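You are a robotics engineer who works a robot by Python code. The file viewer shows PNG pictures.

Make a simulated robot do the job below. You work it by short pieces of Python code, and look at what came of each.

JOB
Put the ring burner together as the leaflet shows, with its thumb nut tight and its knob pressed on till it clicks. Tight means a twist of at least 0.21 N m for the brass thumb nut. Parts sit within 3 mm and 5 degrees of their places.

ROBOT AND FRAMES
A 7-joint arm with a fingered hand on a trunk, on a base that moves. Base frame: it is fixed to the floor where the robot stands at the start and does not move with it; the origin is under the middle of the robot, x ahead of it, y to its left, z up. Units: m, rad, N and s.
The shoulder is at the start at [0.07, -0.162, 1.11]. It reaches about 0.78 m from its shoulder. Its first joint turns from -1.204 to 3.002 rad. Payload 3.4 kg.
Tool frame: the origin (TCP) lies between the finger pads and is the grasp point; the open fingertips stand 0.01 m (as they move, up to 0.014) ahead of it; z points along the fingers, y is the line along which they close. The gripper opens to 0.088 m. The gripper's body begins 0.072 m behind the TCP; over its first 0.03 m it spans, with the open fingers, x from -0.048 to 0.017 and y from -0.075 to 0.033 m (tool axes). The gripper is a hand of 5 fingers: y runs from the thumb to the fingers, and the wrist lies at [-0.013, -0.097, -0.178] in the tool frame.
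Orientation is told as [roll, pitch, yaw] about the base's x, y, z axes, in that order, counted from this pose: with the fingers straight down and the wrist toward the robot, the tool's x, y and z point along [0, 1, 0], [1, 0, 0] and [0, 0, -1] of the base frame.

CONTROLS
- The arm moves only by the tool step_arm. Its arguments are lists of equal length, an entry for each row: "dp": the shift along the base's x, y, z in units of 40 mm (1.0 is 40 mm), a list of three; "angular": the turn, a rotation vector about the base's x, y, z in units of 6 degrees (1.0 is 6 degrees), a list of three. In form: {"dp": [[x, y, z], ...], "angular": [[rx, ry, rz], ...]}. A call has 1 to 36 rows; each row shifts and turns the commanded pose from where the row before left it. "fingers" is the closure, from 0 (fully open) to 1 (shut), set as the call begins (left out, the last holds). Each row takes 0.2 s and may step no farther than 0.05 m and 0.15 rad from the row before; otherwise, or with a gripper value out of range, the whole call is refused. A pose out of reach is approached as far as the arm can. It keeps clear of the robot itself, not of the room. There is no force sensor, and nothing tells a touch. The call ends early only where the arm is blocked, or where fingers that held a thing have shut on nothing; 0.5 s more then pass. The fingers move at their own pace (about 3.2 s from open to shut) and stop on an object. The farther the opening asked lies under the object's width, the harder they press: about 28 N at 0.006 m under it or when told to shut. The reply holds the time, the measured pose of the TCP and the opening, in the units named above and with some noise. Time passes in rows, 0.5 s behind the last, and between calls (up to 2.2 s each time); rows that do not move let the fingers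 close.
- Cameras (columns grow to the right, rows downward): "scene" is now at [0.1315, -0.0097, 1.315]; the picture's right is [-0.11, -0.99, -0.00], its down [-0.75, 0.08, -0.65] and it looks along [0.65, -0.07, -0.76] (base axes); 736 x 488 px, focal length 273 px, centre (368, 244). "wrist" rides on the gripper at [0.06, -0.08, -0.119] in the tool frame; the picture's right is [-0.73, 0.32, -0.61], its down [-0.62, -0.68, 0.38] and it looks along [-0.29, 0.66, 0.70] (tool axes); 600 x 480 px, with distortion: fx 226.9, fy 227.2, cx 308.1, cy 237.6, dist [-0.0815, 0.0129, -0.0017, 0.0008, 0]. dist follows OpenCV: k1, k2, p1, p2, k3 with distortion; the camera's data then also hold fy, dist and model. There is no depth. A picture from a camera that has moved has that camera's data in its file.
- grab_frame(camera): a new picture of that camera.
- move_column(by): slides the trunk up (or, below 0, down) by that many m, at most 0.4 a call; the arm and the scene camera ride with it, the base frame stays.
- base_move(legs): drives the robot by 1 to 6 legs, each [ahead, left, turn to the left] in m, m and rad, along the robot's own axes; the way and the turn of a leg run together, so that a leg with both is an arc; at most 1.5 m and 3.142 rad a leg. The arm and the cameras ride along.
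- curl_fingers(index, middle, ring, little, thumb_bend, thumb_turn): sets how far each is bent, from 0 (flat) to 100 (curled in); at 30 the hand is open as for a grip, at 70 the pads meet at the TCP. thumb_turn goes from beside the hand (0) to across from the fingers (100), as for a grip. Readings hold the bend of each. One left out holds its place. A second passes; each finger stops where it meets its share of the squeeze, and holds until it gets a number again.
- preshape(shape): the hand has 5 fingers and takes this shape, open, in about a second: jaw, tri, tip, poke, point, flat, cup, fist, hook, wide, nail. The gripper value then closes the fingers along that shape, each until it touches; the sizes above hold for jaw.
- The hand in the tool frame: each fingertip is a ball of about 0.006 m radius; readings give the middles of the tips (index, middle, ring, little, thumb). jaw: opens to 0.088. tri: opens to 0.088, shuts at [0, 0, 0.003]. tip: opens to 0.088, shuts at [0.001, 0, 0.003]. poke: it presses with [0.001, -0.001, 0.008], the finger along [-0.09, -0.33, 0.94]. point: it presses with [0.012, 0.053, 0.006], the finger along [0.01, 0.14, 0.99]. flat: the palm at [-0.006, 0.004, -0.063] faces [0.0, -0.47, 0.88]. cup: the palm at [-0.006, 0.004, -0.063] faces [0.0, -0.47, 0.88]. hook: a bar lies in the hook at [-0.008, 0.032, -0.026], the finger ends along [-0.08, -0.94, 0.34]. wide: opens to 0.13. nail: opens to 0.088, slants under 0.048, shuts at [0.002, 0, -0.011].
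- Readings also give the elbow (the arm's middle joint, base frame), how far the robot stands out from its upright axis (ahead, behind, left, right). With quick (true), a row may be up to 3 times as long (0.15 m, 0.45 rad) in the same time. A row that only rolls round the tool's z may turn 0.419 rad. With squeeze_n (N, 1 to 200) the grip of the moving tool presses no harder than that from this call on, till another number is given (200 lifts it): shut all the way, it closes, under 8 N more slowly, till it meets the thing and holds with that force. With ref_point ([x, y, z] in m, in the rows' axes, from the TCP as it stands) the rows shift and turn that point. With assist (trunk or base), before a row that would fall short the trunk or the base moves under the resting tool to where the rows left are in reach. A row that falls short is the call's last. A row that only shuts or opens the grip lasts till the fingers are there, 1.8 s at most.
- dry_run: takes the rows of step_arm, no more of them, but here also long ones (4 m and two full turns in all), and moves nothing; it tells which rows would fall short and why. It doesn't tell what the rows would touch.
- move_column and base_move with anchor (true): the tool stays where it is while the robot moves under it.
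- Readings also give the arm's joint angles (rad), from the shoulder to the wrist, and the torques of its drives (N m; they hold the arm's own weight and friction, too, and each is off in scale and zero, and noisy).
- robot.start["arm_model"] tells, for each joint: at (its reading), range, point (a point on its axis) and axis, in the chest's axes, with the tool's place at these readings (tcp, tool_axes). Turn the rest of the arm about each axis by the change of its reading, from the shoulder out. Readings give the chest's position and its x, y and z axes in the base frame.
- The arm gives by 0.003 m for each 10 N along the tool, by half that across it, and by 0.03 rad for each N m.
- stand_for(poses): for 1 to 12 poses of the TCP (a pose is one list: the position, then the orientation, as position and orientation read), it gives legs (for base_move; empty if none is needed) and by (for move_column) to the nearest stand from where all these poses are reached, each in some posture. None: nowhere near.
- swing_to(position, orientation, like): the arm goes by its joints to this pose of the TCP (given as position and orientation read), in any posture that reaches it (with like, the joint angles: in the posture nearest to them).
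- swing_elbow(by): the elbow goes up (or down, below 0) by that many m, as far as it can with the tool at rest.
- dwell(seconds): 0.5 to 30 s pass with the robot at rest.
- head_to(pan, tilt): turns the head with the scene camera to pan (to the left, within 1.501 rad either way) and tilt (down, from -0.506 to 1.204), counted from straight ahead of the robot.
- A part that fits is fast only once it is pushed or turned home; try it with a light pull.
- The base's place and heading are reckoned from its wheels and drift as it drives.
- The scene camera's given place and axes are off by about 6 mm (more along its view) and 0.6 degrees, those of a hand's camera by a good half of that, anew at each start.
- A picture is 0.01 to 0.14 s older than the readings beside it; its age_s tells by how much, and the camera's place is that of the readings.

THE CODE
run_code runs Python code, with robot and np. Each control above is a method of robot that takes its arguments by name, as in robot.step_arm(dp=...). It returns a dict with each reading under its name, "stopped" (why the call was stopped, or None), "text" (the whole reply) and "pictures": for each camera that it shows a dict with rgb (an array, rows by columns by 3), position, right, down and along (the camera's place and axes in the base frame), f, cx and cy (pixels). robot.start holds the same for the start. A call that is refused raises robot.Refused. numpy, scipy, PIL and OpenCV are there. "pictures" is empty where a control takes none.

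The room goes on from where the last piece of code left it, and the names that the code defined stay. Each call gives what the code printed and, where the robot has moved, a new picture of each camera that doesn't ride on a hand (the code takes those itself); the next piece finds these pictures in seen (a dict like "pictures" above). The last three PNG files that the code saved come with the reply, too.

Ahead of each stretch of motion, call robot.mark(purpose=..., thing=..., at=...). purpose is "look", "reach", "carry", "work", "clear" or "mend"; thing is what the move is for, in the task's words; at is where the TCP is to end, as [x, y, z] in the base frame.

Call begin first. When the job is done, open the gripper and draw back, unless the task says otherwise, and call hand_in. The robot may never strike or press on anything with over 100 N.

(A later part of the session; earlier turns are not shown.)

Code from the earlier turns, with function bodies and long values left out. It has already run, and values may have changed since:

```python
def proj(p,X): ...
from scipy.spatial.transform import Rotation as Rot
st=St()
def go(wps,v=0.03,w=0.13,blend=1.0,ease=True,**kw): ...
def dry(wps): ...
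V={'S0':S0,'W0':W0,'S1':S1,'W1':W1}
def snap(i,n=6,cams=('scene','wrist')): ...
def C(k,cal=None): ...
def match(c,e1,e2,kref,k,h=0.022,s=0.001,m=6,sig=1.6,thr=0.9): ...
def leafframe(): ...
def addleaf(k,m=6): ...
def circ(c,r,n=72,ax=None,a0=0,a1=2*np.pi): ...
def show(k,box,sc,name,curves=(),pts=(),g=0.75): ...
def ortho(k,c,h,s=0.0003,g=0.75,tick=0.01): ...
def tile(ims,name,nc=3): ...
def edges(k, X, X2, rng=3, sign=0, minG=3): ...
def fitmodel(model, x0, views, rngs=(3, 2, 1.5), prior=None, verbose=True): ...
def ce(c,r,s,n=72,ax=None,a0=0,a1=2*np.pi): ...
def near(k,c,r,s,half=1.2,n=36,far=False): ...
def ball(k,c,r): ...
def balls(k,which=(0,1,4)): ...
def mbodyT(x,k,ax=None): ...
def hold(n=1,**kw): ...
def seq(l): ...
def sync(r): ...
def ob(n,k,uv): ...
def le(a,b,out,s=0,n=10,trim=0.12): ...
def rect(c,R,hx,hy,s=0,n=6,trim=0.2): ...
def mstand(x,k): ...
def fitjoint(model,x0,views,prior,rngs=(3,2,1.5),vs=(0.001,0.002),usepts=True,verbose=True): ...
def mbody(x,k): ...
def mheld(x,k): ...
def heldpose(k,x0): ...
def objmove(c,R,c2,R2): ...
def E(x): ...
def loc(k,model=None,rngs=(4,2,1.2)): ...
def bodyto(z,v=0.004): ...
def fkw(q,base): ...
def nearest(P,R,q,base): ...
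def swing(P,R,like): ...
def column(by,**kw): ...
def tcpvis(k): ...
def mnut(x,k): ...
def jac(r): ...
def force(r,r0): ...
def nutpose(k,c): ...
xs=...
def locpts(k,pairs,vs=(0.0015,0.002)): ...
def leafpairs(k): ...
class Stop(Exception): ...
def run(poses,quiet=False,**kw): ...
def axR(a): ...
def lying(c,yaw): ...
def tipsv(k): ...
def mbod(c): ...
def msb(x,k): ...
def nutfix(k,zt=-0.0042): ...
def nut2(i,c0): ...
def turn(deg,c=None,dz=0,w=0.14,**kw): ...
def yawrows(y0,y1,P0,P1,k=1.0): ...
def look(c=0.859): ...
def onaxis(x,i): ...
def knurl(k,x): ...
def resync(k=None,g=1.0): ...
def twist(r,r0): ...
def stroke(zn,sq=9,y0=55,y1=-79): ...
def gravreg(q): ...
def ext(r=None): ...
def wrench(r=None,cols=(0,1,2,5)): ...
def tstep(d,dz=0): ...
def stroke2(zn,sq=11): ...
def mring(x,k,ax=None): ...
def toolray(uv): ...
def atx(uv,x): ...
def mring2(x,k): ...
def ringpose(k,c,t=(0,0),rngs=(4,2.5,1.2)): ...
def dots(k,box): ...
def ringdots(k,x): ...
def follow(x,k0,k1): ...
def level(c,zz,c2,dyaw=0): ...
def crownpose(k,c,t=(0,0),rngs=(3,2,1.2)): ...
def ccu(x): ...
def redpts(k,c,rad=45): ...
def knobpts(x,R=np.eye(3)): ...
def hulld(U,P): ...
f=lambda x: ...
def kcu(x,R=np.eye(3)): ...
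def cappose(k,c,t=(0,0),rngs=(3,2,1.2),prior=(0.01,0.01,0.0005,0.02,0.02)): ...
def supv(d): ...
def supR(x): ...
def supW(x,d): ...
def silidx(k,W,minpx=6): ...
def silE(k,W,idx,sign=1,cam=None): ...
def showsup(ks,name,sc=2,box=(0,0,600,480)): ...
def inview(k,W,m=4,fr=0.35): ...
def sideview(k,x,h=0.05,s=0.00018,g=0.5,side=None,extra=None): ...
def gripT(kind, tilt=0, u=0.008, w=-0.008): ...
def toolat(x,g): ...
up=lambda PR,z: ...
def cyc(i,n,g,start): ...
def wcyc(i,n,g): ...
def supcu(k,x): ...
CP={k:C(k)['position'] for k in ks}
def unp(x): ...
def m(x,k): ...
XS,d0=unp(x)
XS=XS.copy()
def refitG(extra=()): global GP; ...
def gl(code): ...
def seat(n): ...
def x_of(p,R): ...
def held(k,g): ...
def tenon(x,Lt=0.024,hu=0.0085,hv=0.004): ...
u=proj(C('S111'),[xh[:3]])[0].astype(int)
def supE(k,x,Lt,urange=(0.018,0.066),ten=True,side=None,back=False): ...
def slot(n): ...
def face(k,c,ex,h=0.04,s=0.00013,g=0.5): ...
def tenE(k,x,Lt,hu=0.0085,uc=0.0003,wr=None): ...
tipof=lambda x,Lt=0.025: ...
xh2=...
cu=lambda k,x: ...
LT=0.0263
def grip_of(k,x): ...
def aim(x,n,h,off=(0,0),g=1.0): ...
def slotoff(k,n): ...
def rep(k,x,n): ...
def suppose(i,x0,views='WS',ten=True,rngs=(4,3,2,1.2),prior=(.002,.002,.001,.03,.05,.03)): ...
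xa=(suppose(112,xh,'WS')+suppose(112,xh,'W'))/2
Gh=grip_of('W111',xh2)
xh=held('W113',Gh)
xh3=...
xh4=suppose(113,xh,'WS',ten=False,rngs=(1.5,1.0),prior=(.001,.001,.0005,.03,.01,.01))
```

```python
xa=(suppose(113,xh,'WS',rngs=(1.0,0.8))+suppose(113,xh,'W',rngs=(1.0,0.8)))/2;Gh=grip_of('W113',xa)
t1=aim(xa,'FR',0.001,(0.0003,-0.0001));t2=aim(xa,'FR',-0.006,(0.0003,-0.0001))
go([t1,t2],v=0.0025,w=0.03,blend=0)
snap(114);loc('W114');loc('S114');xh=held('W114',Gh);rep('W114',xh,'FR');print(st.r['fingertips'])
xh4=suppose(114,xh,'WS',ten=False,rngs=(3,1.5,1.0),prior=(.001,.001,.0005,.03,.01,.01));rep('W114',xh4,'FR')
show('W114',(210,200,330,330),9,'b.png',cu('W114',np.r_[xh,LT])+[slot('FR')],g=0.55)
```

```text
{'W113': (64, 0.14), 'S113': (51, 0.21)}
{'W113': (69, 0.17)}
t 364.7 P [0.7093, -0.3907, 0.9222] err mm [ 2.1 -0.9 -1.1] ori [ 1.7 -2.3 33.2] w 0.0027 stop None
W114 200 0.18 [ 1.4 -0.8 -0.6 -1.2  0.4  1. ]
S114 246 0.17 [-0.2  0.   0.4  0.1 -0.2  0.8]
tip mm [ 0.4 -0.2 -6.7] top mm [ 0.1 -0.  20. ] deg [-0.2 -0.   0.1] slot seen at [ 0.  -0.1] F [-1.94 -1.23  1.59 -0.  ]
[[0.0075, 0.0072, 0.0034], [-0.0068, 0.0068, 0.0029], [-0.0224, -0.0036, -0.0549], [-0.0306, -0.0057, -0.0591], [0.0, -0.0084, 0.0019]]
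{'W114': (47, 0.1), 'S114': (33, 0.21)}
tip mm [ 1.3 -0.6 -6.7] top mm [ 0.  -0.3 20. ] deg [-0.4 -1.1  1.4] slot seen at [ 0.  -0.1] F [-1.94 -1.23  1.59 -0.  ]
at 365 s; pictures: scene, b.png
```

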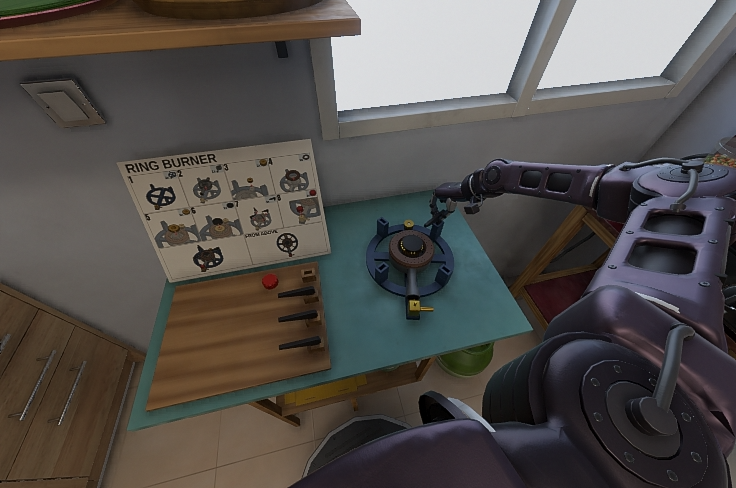

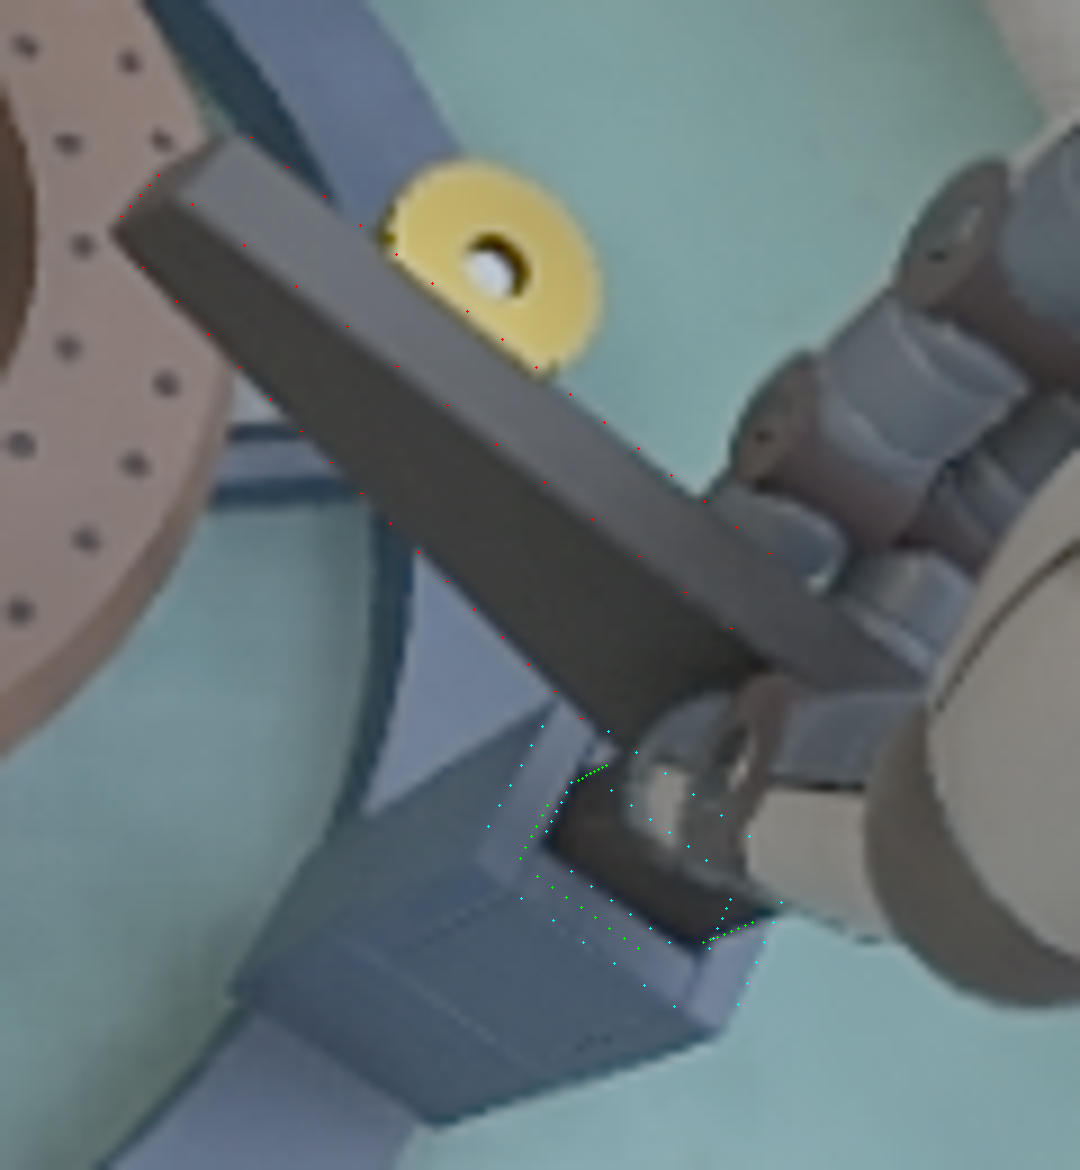

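```python
go([(st.P+[0,0,-0.0195],None)],v=0.004,blend=0)
snap(115);loc('W115');loc('S115');xh=held('W115',Gh);rep('W115',xh,'FR');print(st.r['fingertips'])
xh4=suppose(115,xh,'WS',ten=False,rngs=(3,1.5,1.0),prior=(.001,.001,.0005,.03,.01,.01));rep('W115',xh4,'FR')
show('W115',(210,200,330,330),9,'b.png',cu('W115',np.r_[xh,LT])[:1],g=0.55)
show('S115',(u[0]-30,u[1]-20,u[0]+20,u[1]+40),16,'c.png',[supcu('S115',seat('FR'))],g=0.55)
```

```text
t 366.3 P [0.7075, -0.3896, 0.9048] err mm [0.3 0.2 1. ] ori [ 1.5 -2.1 33.3] w 0.0027 stop None
W115 162 0.17 [ 1.9  0.5 -0.1 -1.3  0.7  0.8]
S115 230 0.17 [ 0.   0.3 -0.2  0.4 -0.7  0.5]
tip mm [  0.6   0.6 -25.4] top mm [0.3 0.9 1.3] deg [-0.3 -0.   0.1] slot seen at [0.2 0.4] F [-0.23 -0.64  0.41 -0.03]
[[0.0075, 0.0072, 0.0034], [-0.0068, 0.0068, 0.0029], [-0.0224, -0.0036, -0.0549], [-0.0306, -0.0057, -0.0591], [0.0, -0.0084, 0.0019]]
{'W115': (46, 0.02), 'S115': (28, 0.21)}
tip mm [ -1.2   0.2 -24.9] top mm [1.3 0.8 1.7] deg [-0.7  3.3 -0.7] slot seen at [0.2 0.4] F [-0.23 -0.64  0.41 -0.03]
at 366 s; pictures: scene, b.png, c.png
```

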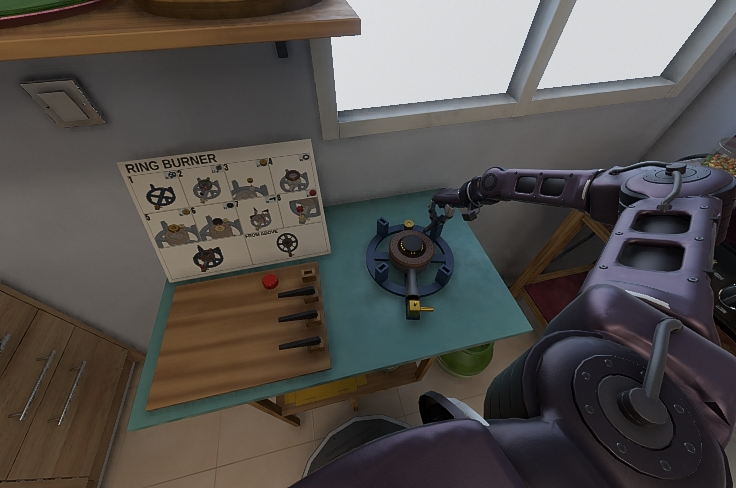

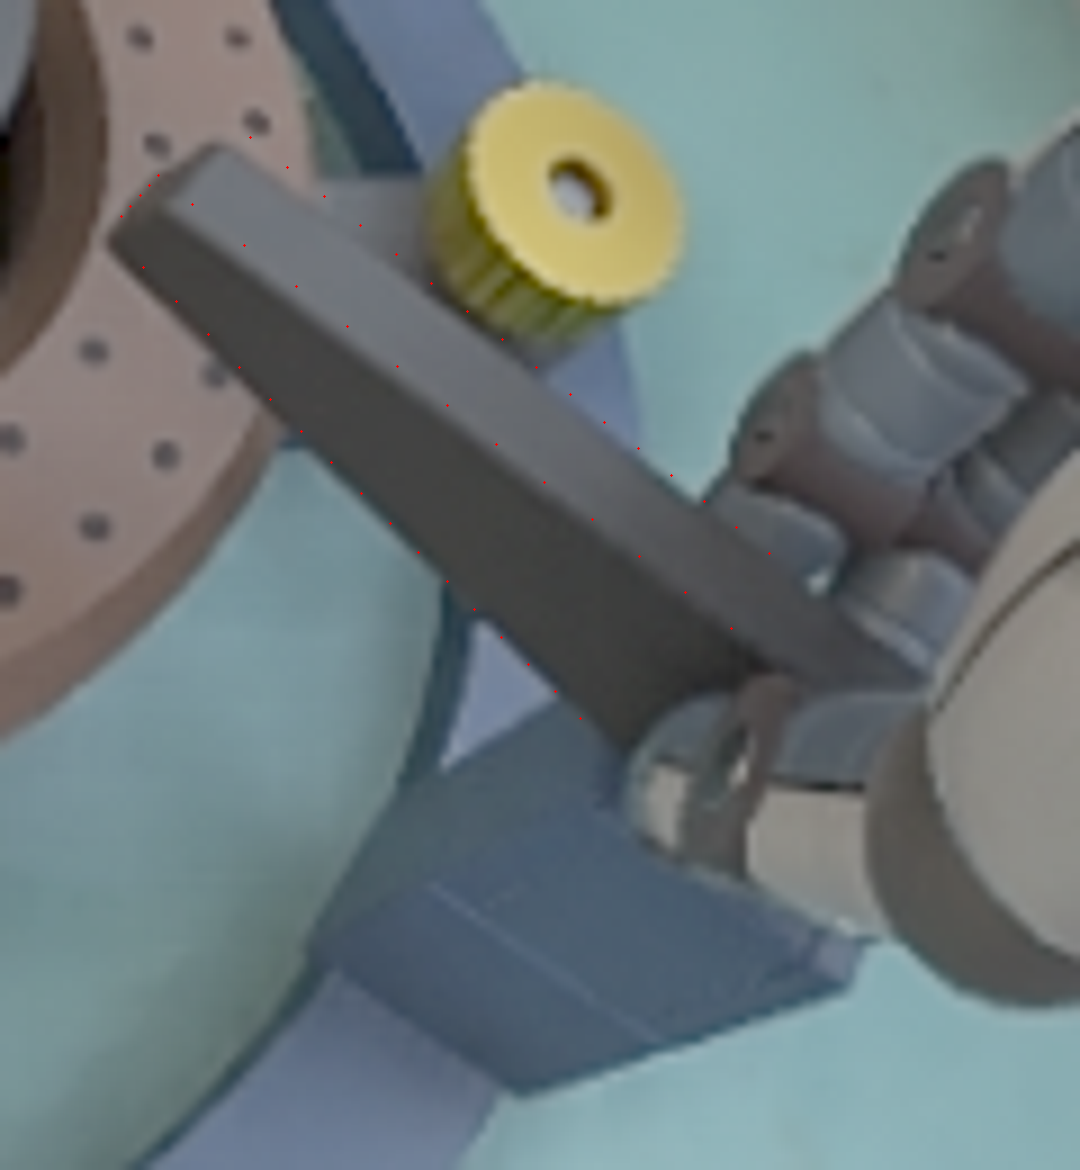

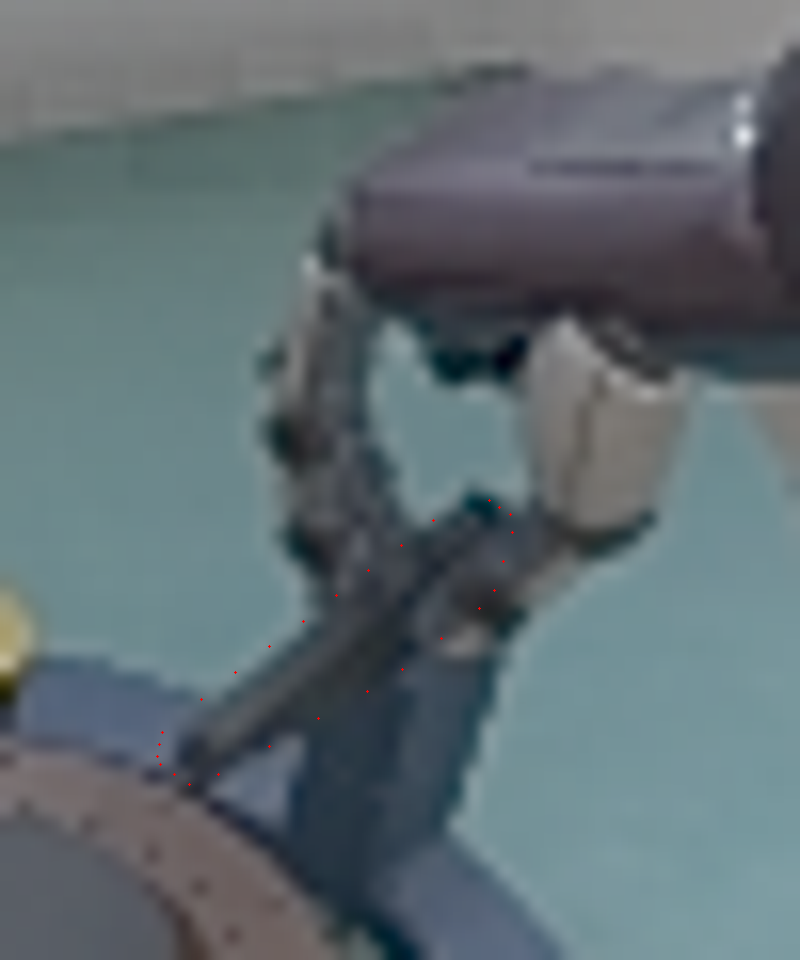

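```python
robot.mark(purpose='clear',thing='pan support 1',at=[float(v) for v in st.P+[0,0,0.045]])
run([(st.P+[0,0,-0.0007],st.R)]*4,fingers=0.66)
go([(st.P+[0,0,0.045],None)],v=0.018)
snap(116);loc('W116');loc('S116')
def supfree(ks,x0,rngs=(3,2,1.2),prior=(.002,.002,.002,.05,.03,.05)):
    for k in ks: CP[k]=C(k)['position']
    return fitmodel(lambda x,k:supE(k,x,0,(0.0,0.066)),x0,ks,rngs=rngs,prior=prior)
def repseat(x,n):
    Rs=supR(seat(n));print(n,'top mm',np.round(Rs.T@(x[:3]-seat(n)[:3])*1000,1),'deg',np.round(np.degrees(Rot.from_matrix(Rs.T@supR(x)).as_rotvec()),1))
xFR=supfree(['W116','S116'],seat('FR')+[0,0,0,0,0,0.03]);repseat(xFR,'FR')
show('W116',(180,190,340,350),7,'b.png',[supcu('W116',xFR),supcu('W116',seat('FR'))],g=0.55)
show('S116',(u[0]-30,u[1]-10,u[0]+20,u[1]+50),16,'c.png',[supcu('S116',xFR),supcu('S116',seat('FR'))],g=0.55)
for tl in (12,16,20): dry(wcyc(2,'FL',gripT('A',tl,0.012,-0.007)))
```

```text
t 368.2 P [0.7088, -0.3885, 0.9038] err mm [1.6 1.3 0.7] ori [ 1.7 -2.2 33.2] w 0.0294 stop None
t 369.4 P [0.7077, -0.3887, 0.9486] err mm [0.5 1.1 0.5] ori [ 1.5 -2.2 33.2] w 0.0294 stop None
W116 203 0.17 [ 0.2 -0.6  0.3 -0.9  0.4 -1.5]
S116 232 0.19 [-0.3  0.2  0.2  0.3 -0.1  0.8]
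{'W116': (45, 0.05), 'S116': (30, 0.17)}
FR top mm [2.4 0.9 3.2] deg [-0.6  4.2 -0.4]
every row is in reach
fingertips at the last pose, as now bent (base frame): [[0.722, -0.24, 0.954], [0.734, -0.232, 0.958], [0.75, -0.254, 1.01], [0.758, -0.25, 1.017], [0.75, -0.273, 0.956]]
every row is in reach
fingertips at the last pose, as now bent (base frame): [[0.722, -0.239, 0.954], [0.734, -0.232, 0.958], [0.747, -0.256, 1.01], [0.755, -0.252, 1.018], [0.75, -0.273, 0.957]]
every row is in reach
fingertips at the last pose, as now bent (base frame): [[0.723, -0.239, 0.953], [0.734, -0.232, 0.959], [0.744, -0.258, 1.011], [0.751, -0.254, 1.019], [0.751, -0.273, 0.957]]
at 369 s; pictures: scene, b.png, c.png
```

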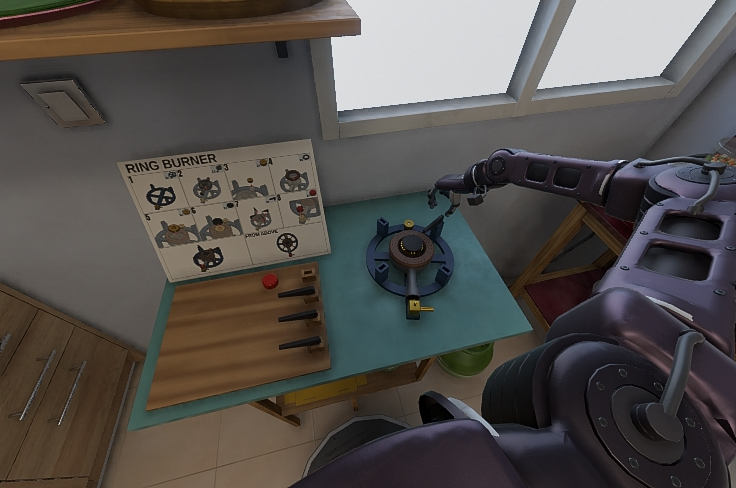

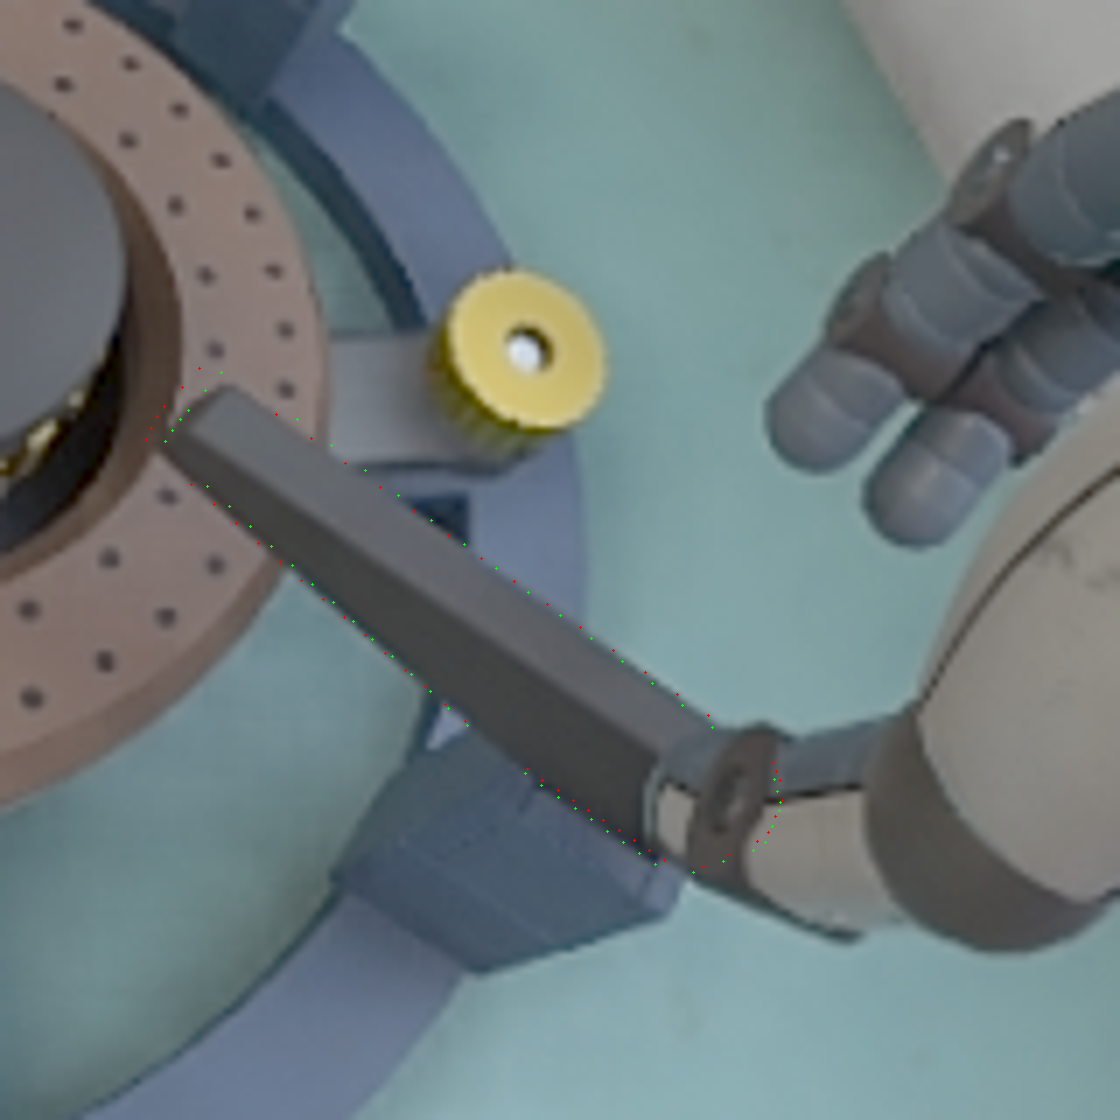

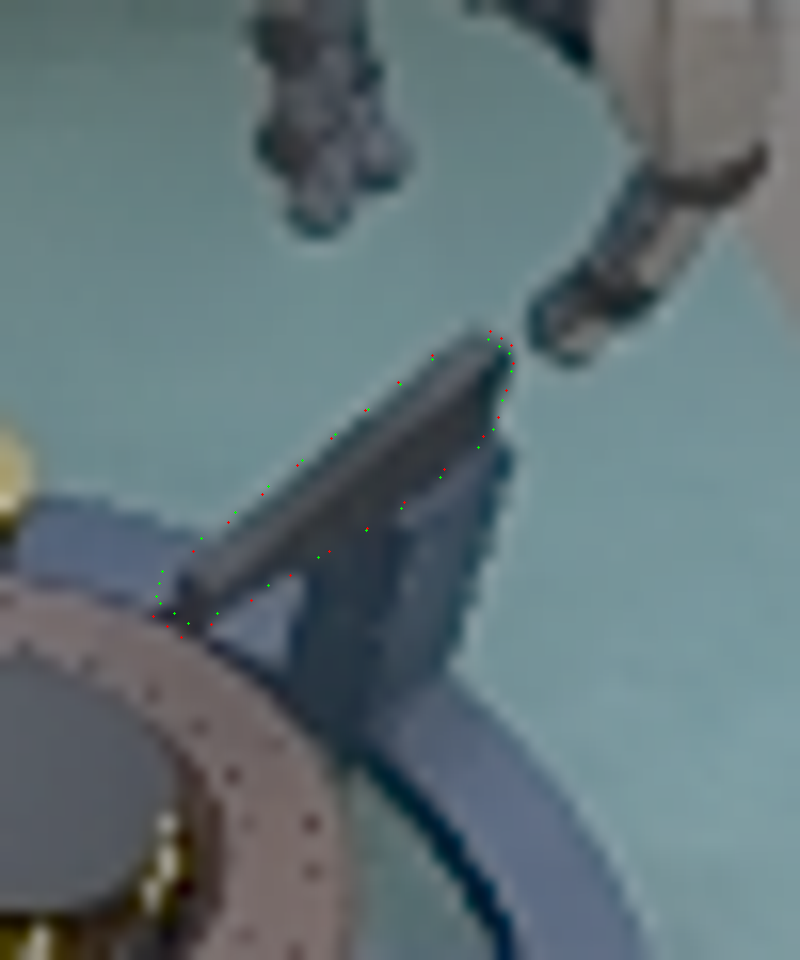

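```python
def supfull(k,x,u0=-0.008):
    R=supR(x);Wp=lambda p:x[:3]+R@np.array(p);b,h,b2,L,t,ch,T,_=d0;cam=R.T@(CP[k]-x[:3]);s=np.sign(cam[1])
    e=supE(k,x,0,(u0,0.059))
    e.append(le(Wp([0.0668,-0.003,-0.0002]),Wp([0.0668,0.003,-0.0002]),R@[1,0,0],-1 if k[0]=='W' else 0,6,0)) if k[0]=='W' else None
    e.append(le(Wp([max(u0,-0.012),s*T/2,-h+0.0004]),Wp([0.012,s*T/2,-h+0.0004]),R@[0,s,-1],1,10,0))
    if k[0]=='S':
        e.append(le(Wp([-b,s*T/2,-ch]),Wp([-b,s*T/2,-h]),R@[-1,s,0],1,8,0.15));e.append(le(Wp([-b+ch,-0.003,0]),Wp([-b+ch,0.003,0]),R@[-1,0,1],1,5,0.1))
    return e
for x0 in (seat('FR'),xFR):
    xFR2=fitmodel(lambda x,k:supfull(k,x,0.0),x0,['W116','S116'],rngs=(2,1.5,1),prior=(.002,.002,.003,.05,.03,.08));repseat(xFR2,'FR')
tile([sideview('W116',seat('FR'),0.05,0.00014,g=0.45),sideview('S116',seat('FR'),0.05,0.00014,g=0.45)],'a.png',2)
show('W116',(190,230,300,340),10,'b.png',[np.vstack([e[0] for e in supfull('W116',xFR2,0)]),slot('FR')],g=0.5)
show('S116',(u[0]-30,u[1]-10,u[0]+20,u[1]+50),16,'c.png',[np.vstack([e[0] for e in supfull('S116',xFR2,0)])],g=0.5)
```

```text
{'W116': (45, 0.07), 'S116': (48, 0.19)}
FR top mm [0.9 0.4 2.2] deg [-0.5  0.1  1.5]
{'W116': (45, 0.1), 'S116': (48, 0.19)}
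FR top mm [1.  0.3 2.1] deg [-0.5  0.6  1.4]
at 369 s; pictures: a.png, b.png, c.png
```

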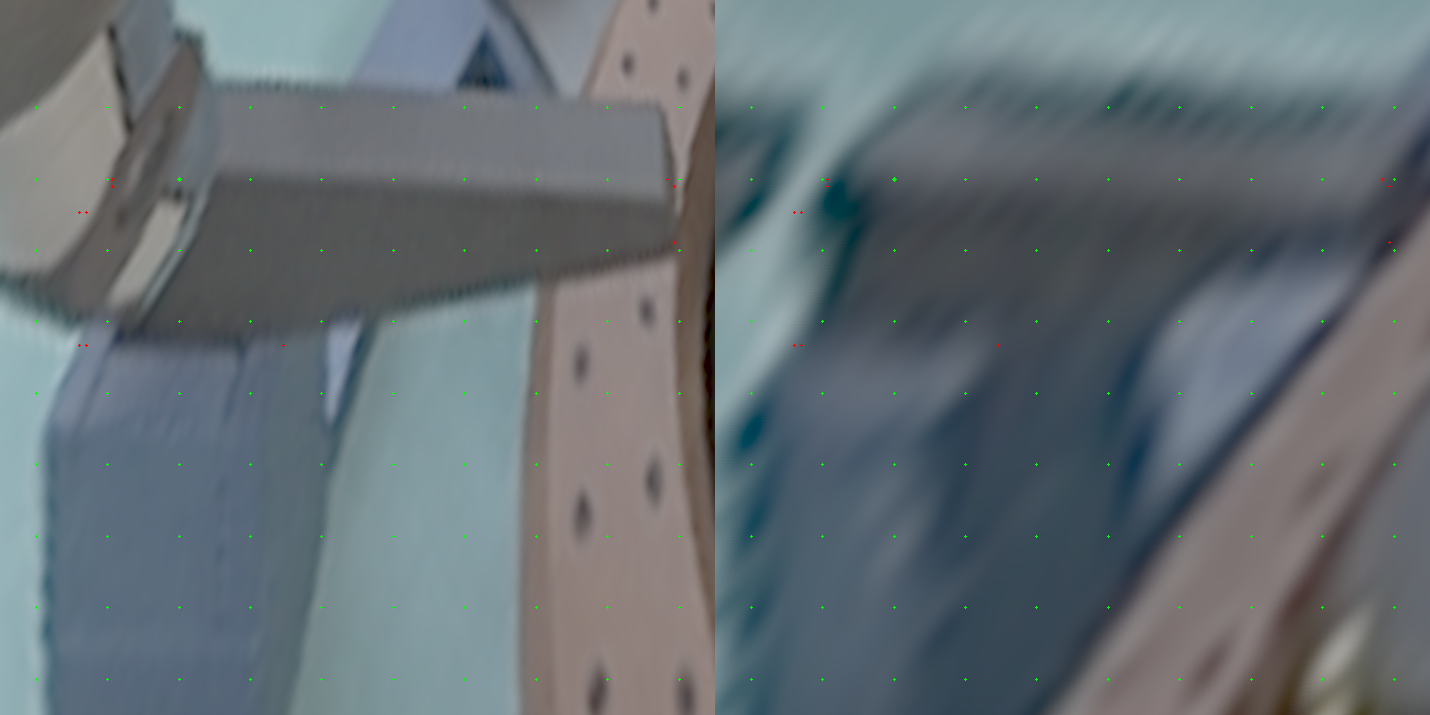

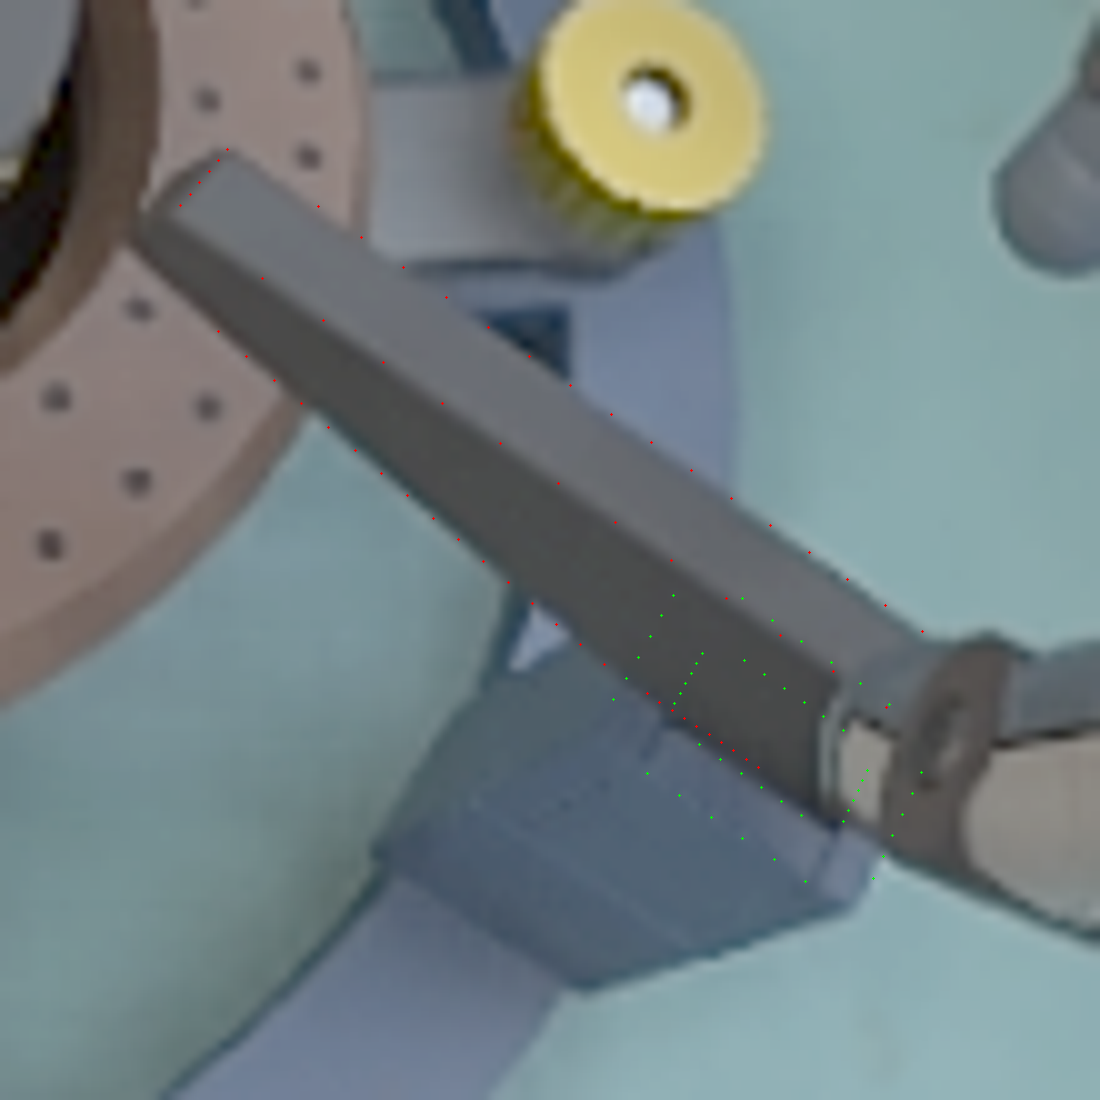

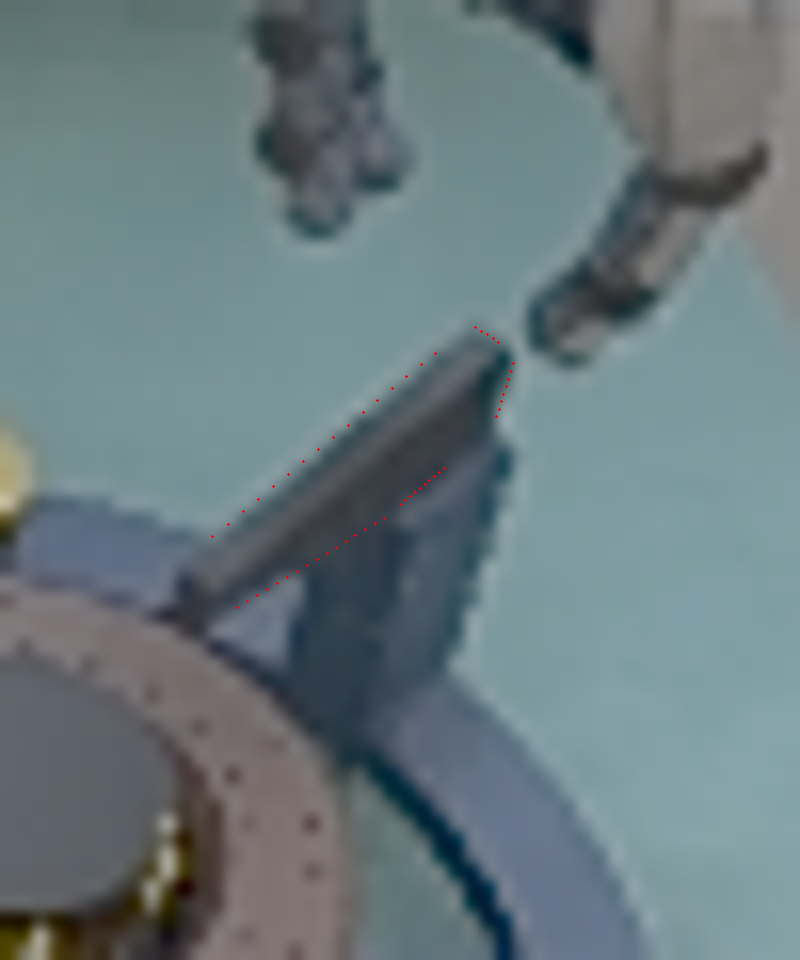

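```python
G=gripT('A',16,0.013,-0.0068);a=toolat(XS[2],G)
robot.mark(purpose='reach',thing='pan support 2',at=[float(v) for v in a[0]])
resync('W116')
go([(a[0]+[0.005,-0.02,0.072],a[1],0.04),(a[0]+[0,0,0.05],None,0.02),(a[0]+[0,0,0.03],None,0.014)],fingers=0.66)
snap(117);locpts('W117',leafpairs('W117'));print(tcpvis('W117')[0],st.P,st.r['joint angles'],wrench())
show('W117',(100,100,420,430),3.6,'a.png',[supcu('W117',x) for x in XS[1:3]]+balls('W117'),g=0.55)
```

```text
t 373.3 P [0.5791, -0.0221, 0.9028] err mm [ 1.9 -1.4  0.2] ori [-19.8  -0.1   1.7] w 0.0294 stop None
W117 11 [-0.7  0.5 -0.9 -0.3  0.2  0.2] 0.07
[ 0.5781 -0.0209  0.9024] [ 0.5772 -0.0207  0.9026] [1.756, 0.037, -2.393, 1.827, 1.093, -1.346, 2.122] [-0.18 -0.12 -0.29  0.05]
at 373 s; pictures: scene, a.png
```

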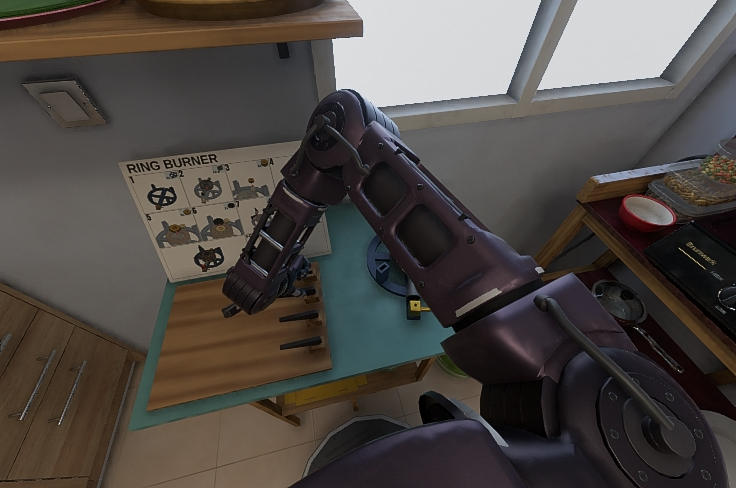

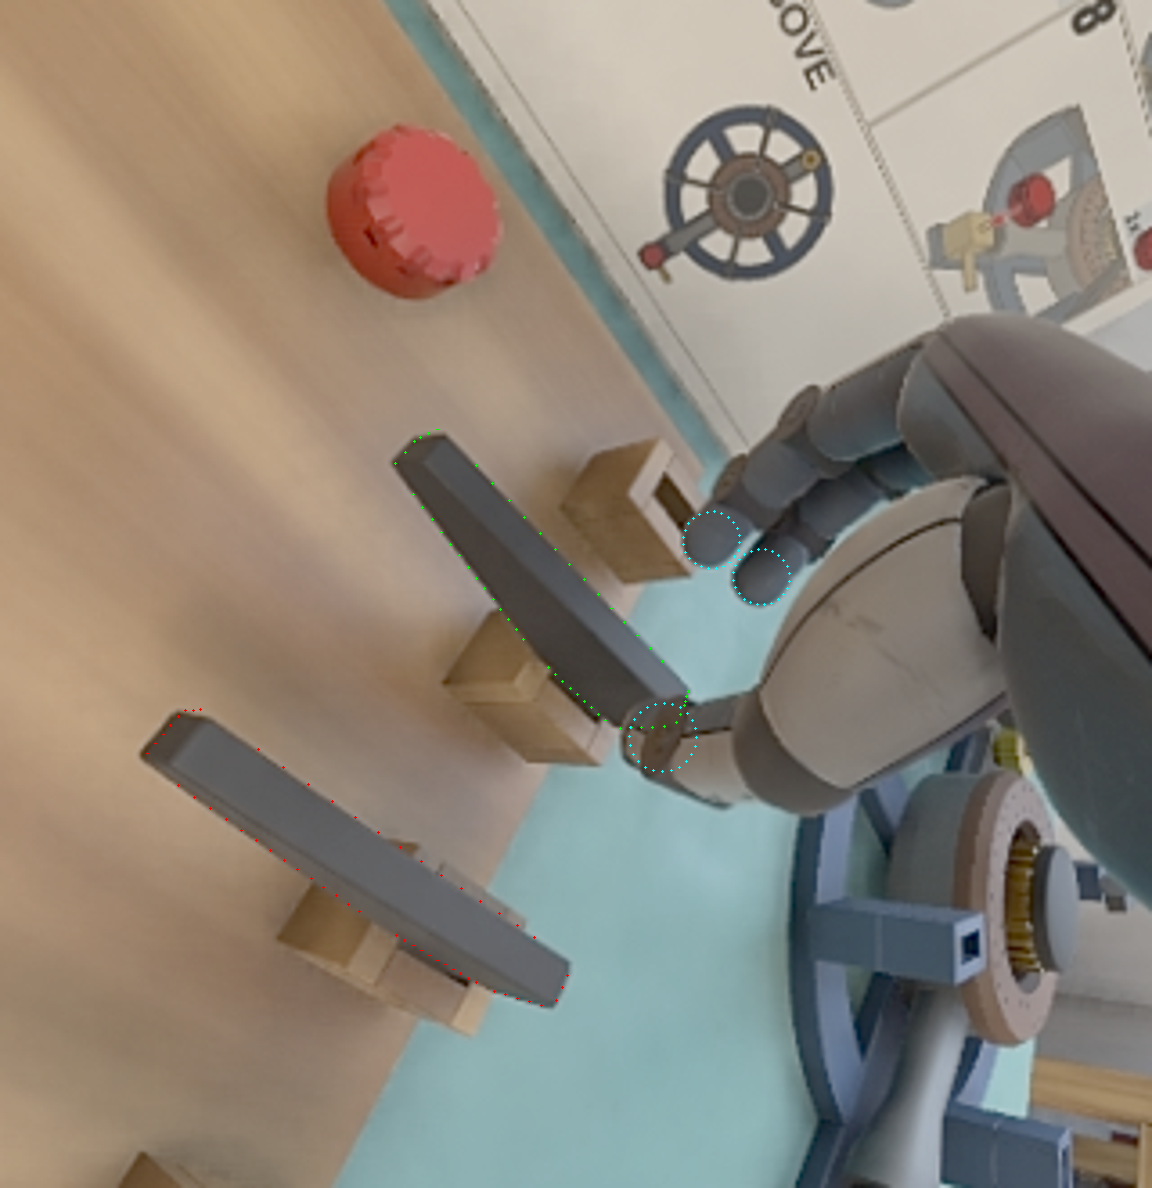

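```python
resync('W117')
a=(a[0]+a[1]@[0,0.0006,0],a[1])
go([a],v=0.011)
hold(3,fingers=1,squeeze_n=14)
print(st.r['fingertips'],wrench())
snap(118);locpts('W118',leafpairs('W118'));print(tcpvis('W118')[0],st.P)
show('W118',(150,170,380,380),5,'a.png',[supcu('W118',x) for x in XS[1:3]]+balls('W118'),g=0.55)
b_=toolat(seat('FL'),G);Rup=toolat(np.r_[XS[2,:4],0,0],G)[1]
WP=[(st.P+[0,-0.001,0.034],Rup,0.008),(st.P+[0.01,-0.02,0.095],None,0.022),(b_[0]+[-0.008,0.008,0.068],b_[1],0.03),(b_[0]+[0,0,0.040],None,0.012)]
dry(WP+[b_])
```

```text
t 374.4 P [0.5781, -0.0219, 0.8734] err mm [ 0.3 -1.2  0.8] ori [-19.8  -0.1   1.7] w 0.0294 stop None
t 377.0 P [0.5759, -0.0217, 0.8734] err mm [-1.9 -1.   0.8] ori [-19.8  -0.2   1.8] w 0.0029 stop None
[[0.009, 0.0062, 0.0034], [-0.0079, 0.0078, 0.0032], [-0.0212, -0.005, -0.0539], [-0.0314, -0.0057, -0.0579], [-0.0001, -0.0088, 0.0022]] [ 1.98 -1.47 -1.86  0.01]
W118 11 [-0.1 -0.4  0.3  0.2 -0.7  0.9] 0.1
[ 0.5769 -0.0215  0.873 ] [ 0.5778 -0.0207  0.8726]
every row is in reach
fingertips at the last pose, as now bent (base frame): [[0.725, -0.254, 0.897], [0.739, -0.245, 0.902], [0.742, -0.257, 0.961], [0.75, -0.253, 0.967], [0.74, -0.263, 0.901]]
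at 377 s; pictures: scene, a.png
```

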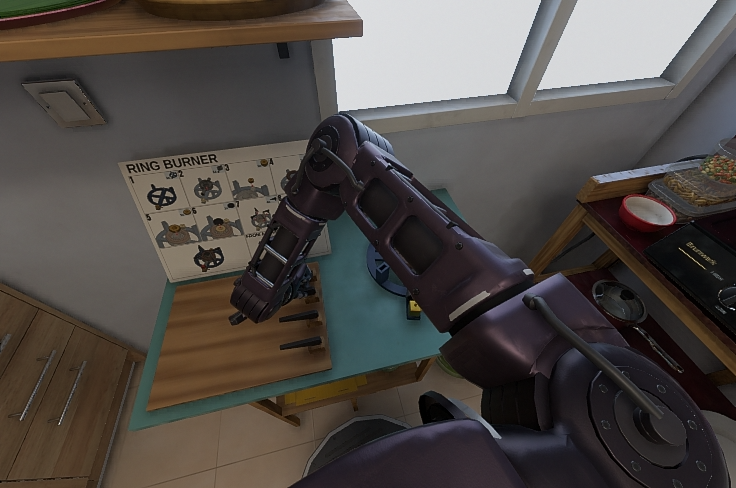

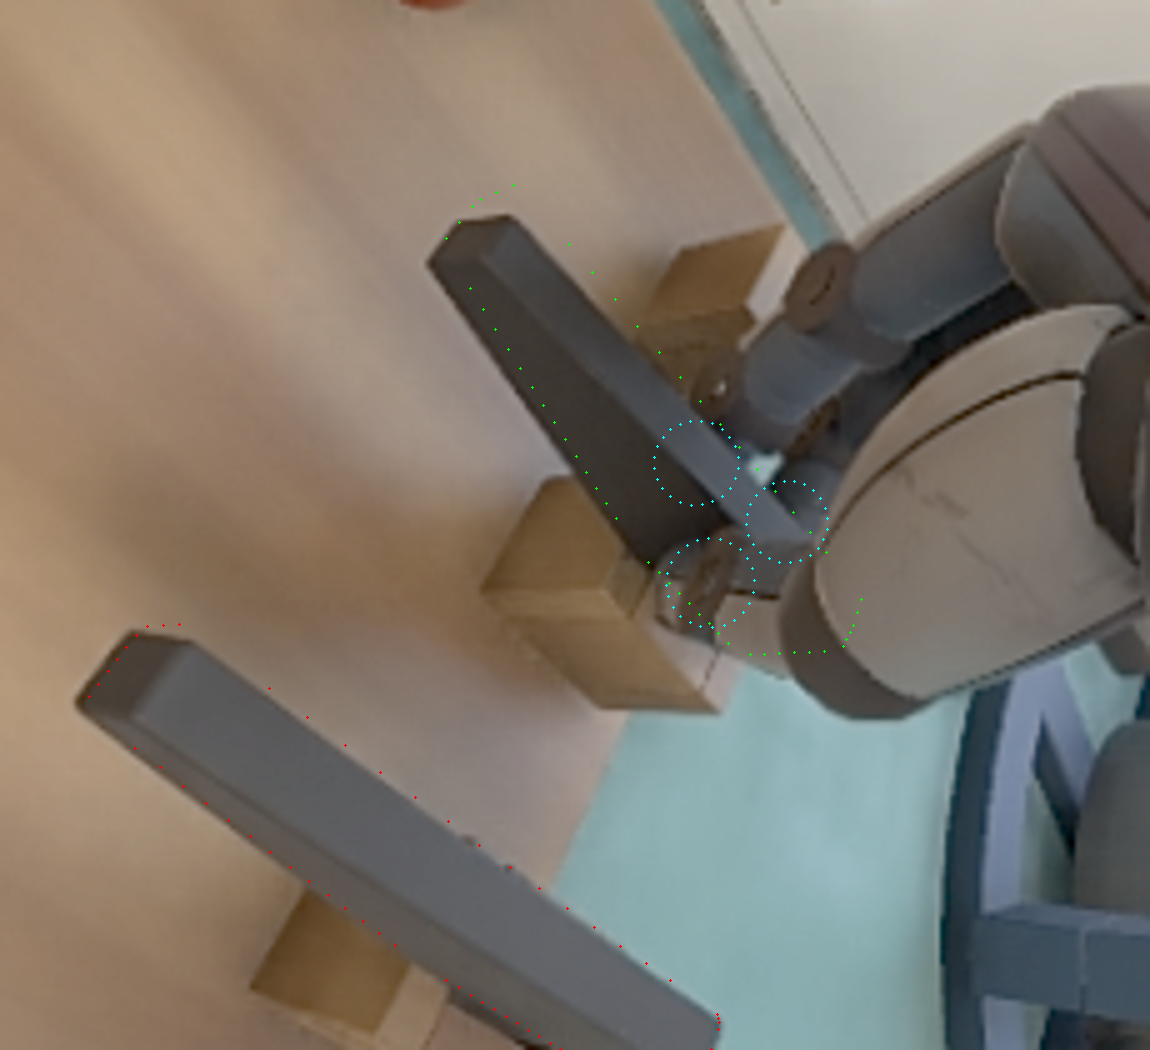

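```python
robot.mark(purpose='carry',thing='pan support 2',at=[float(v) for v in b_[0]])
WP[0]=(WP[0][0]+[0.0008,0,0],Rup,0.008)
go(WP,w=0.11)
snap(119);loc('W119');loc('S119');print(tcpvis('W119')[0],st.P,wrench(),st.r['joint angles'],st.r['fingertips'])
xh=held('W119',G);rep('W119',xh,'FL')
for k in('W119','S119'): CP[k]=C(k)['position']
show('W119',(210,190,330,330),8,'a.png',cu('W119',np.r_[xh,LT])+[slot('FL')],g=0.55)
u=proj(C('S119'),[xh[:3]])[0].astype(int)
show('S119',(u[0]-25,u[1]-20,u[0]+35,u[1]+40),16,'b.png',cu('S119',np.r_[xh,LT])+[slot('FL')],g=0.55)
show('W119',(0,0,600,480),2,'c.png',[np.vstack([e[0] for e in mstand(xs,'W119')])])
```

```text
t 383.5 P [0.733, -0.2557, 0.9419] err mm [-3.5 -0.1 -0.8] ori [-16.   -0.4 121.5] w 0.0013 stop None
W119 175 0.18 [ 0.1 -0.6 -0.  -1.3 -0.   1. ]
S119 228 0.03 [-0.2  0.   0.1  0.2 -0.2  1. ]
[ 0.7336 -0.2565  0.9432] [ 0.7365 -0.2556  0.9427] [ 0.17 -0.07 -0.35  0.  ] [1.442, 0.906, -1.813, 0.899, 2.463, -1.276, -2.162] [[0.0118, 0.0024, 0.004], [-0.0079, 0.0078, 0.0032], [-0.0216, -0.0035, -0.0544], [-0.0306, -0.0056, -0.0585], [-0.0003, -0.0094, 0.0031]]
tip mm [ 3.2 -1.  13.9] top mm [ 2.9 -0.6 40.5] deg [-0.4 -0.  -0.5] slot seen at [0. 0.] F [ 0.17 -0.07 -0.35  0.  ]
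at 384 s; pictures: scene, a.png, b.png, c.png
```

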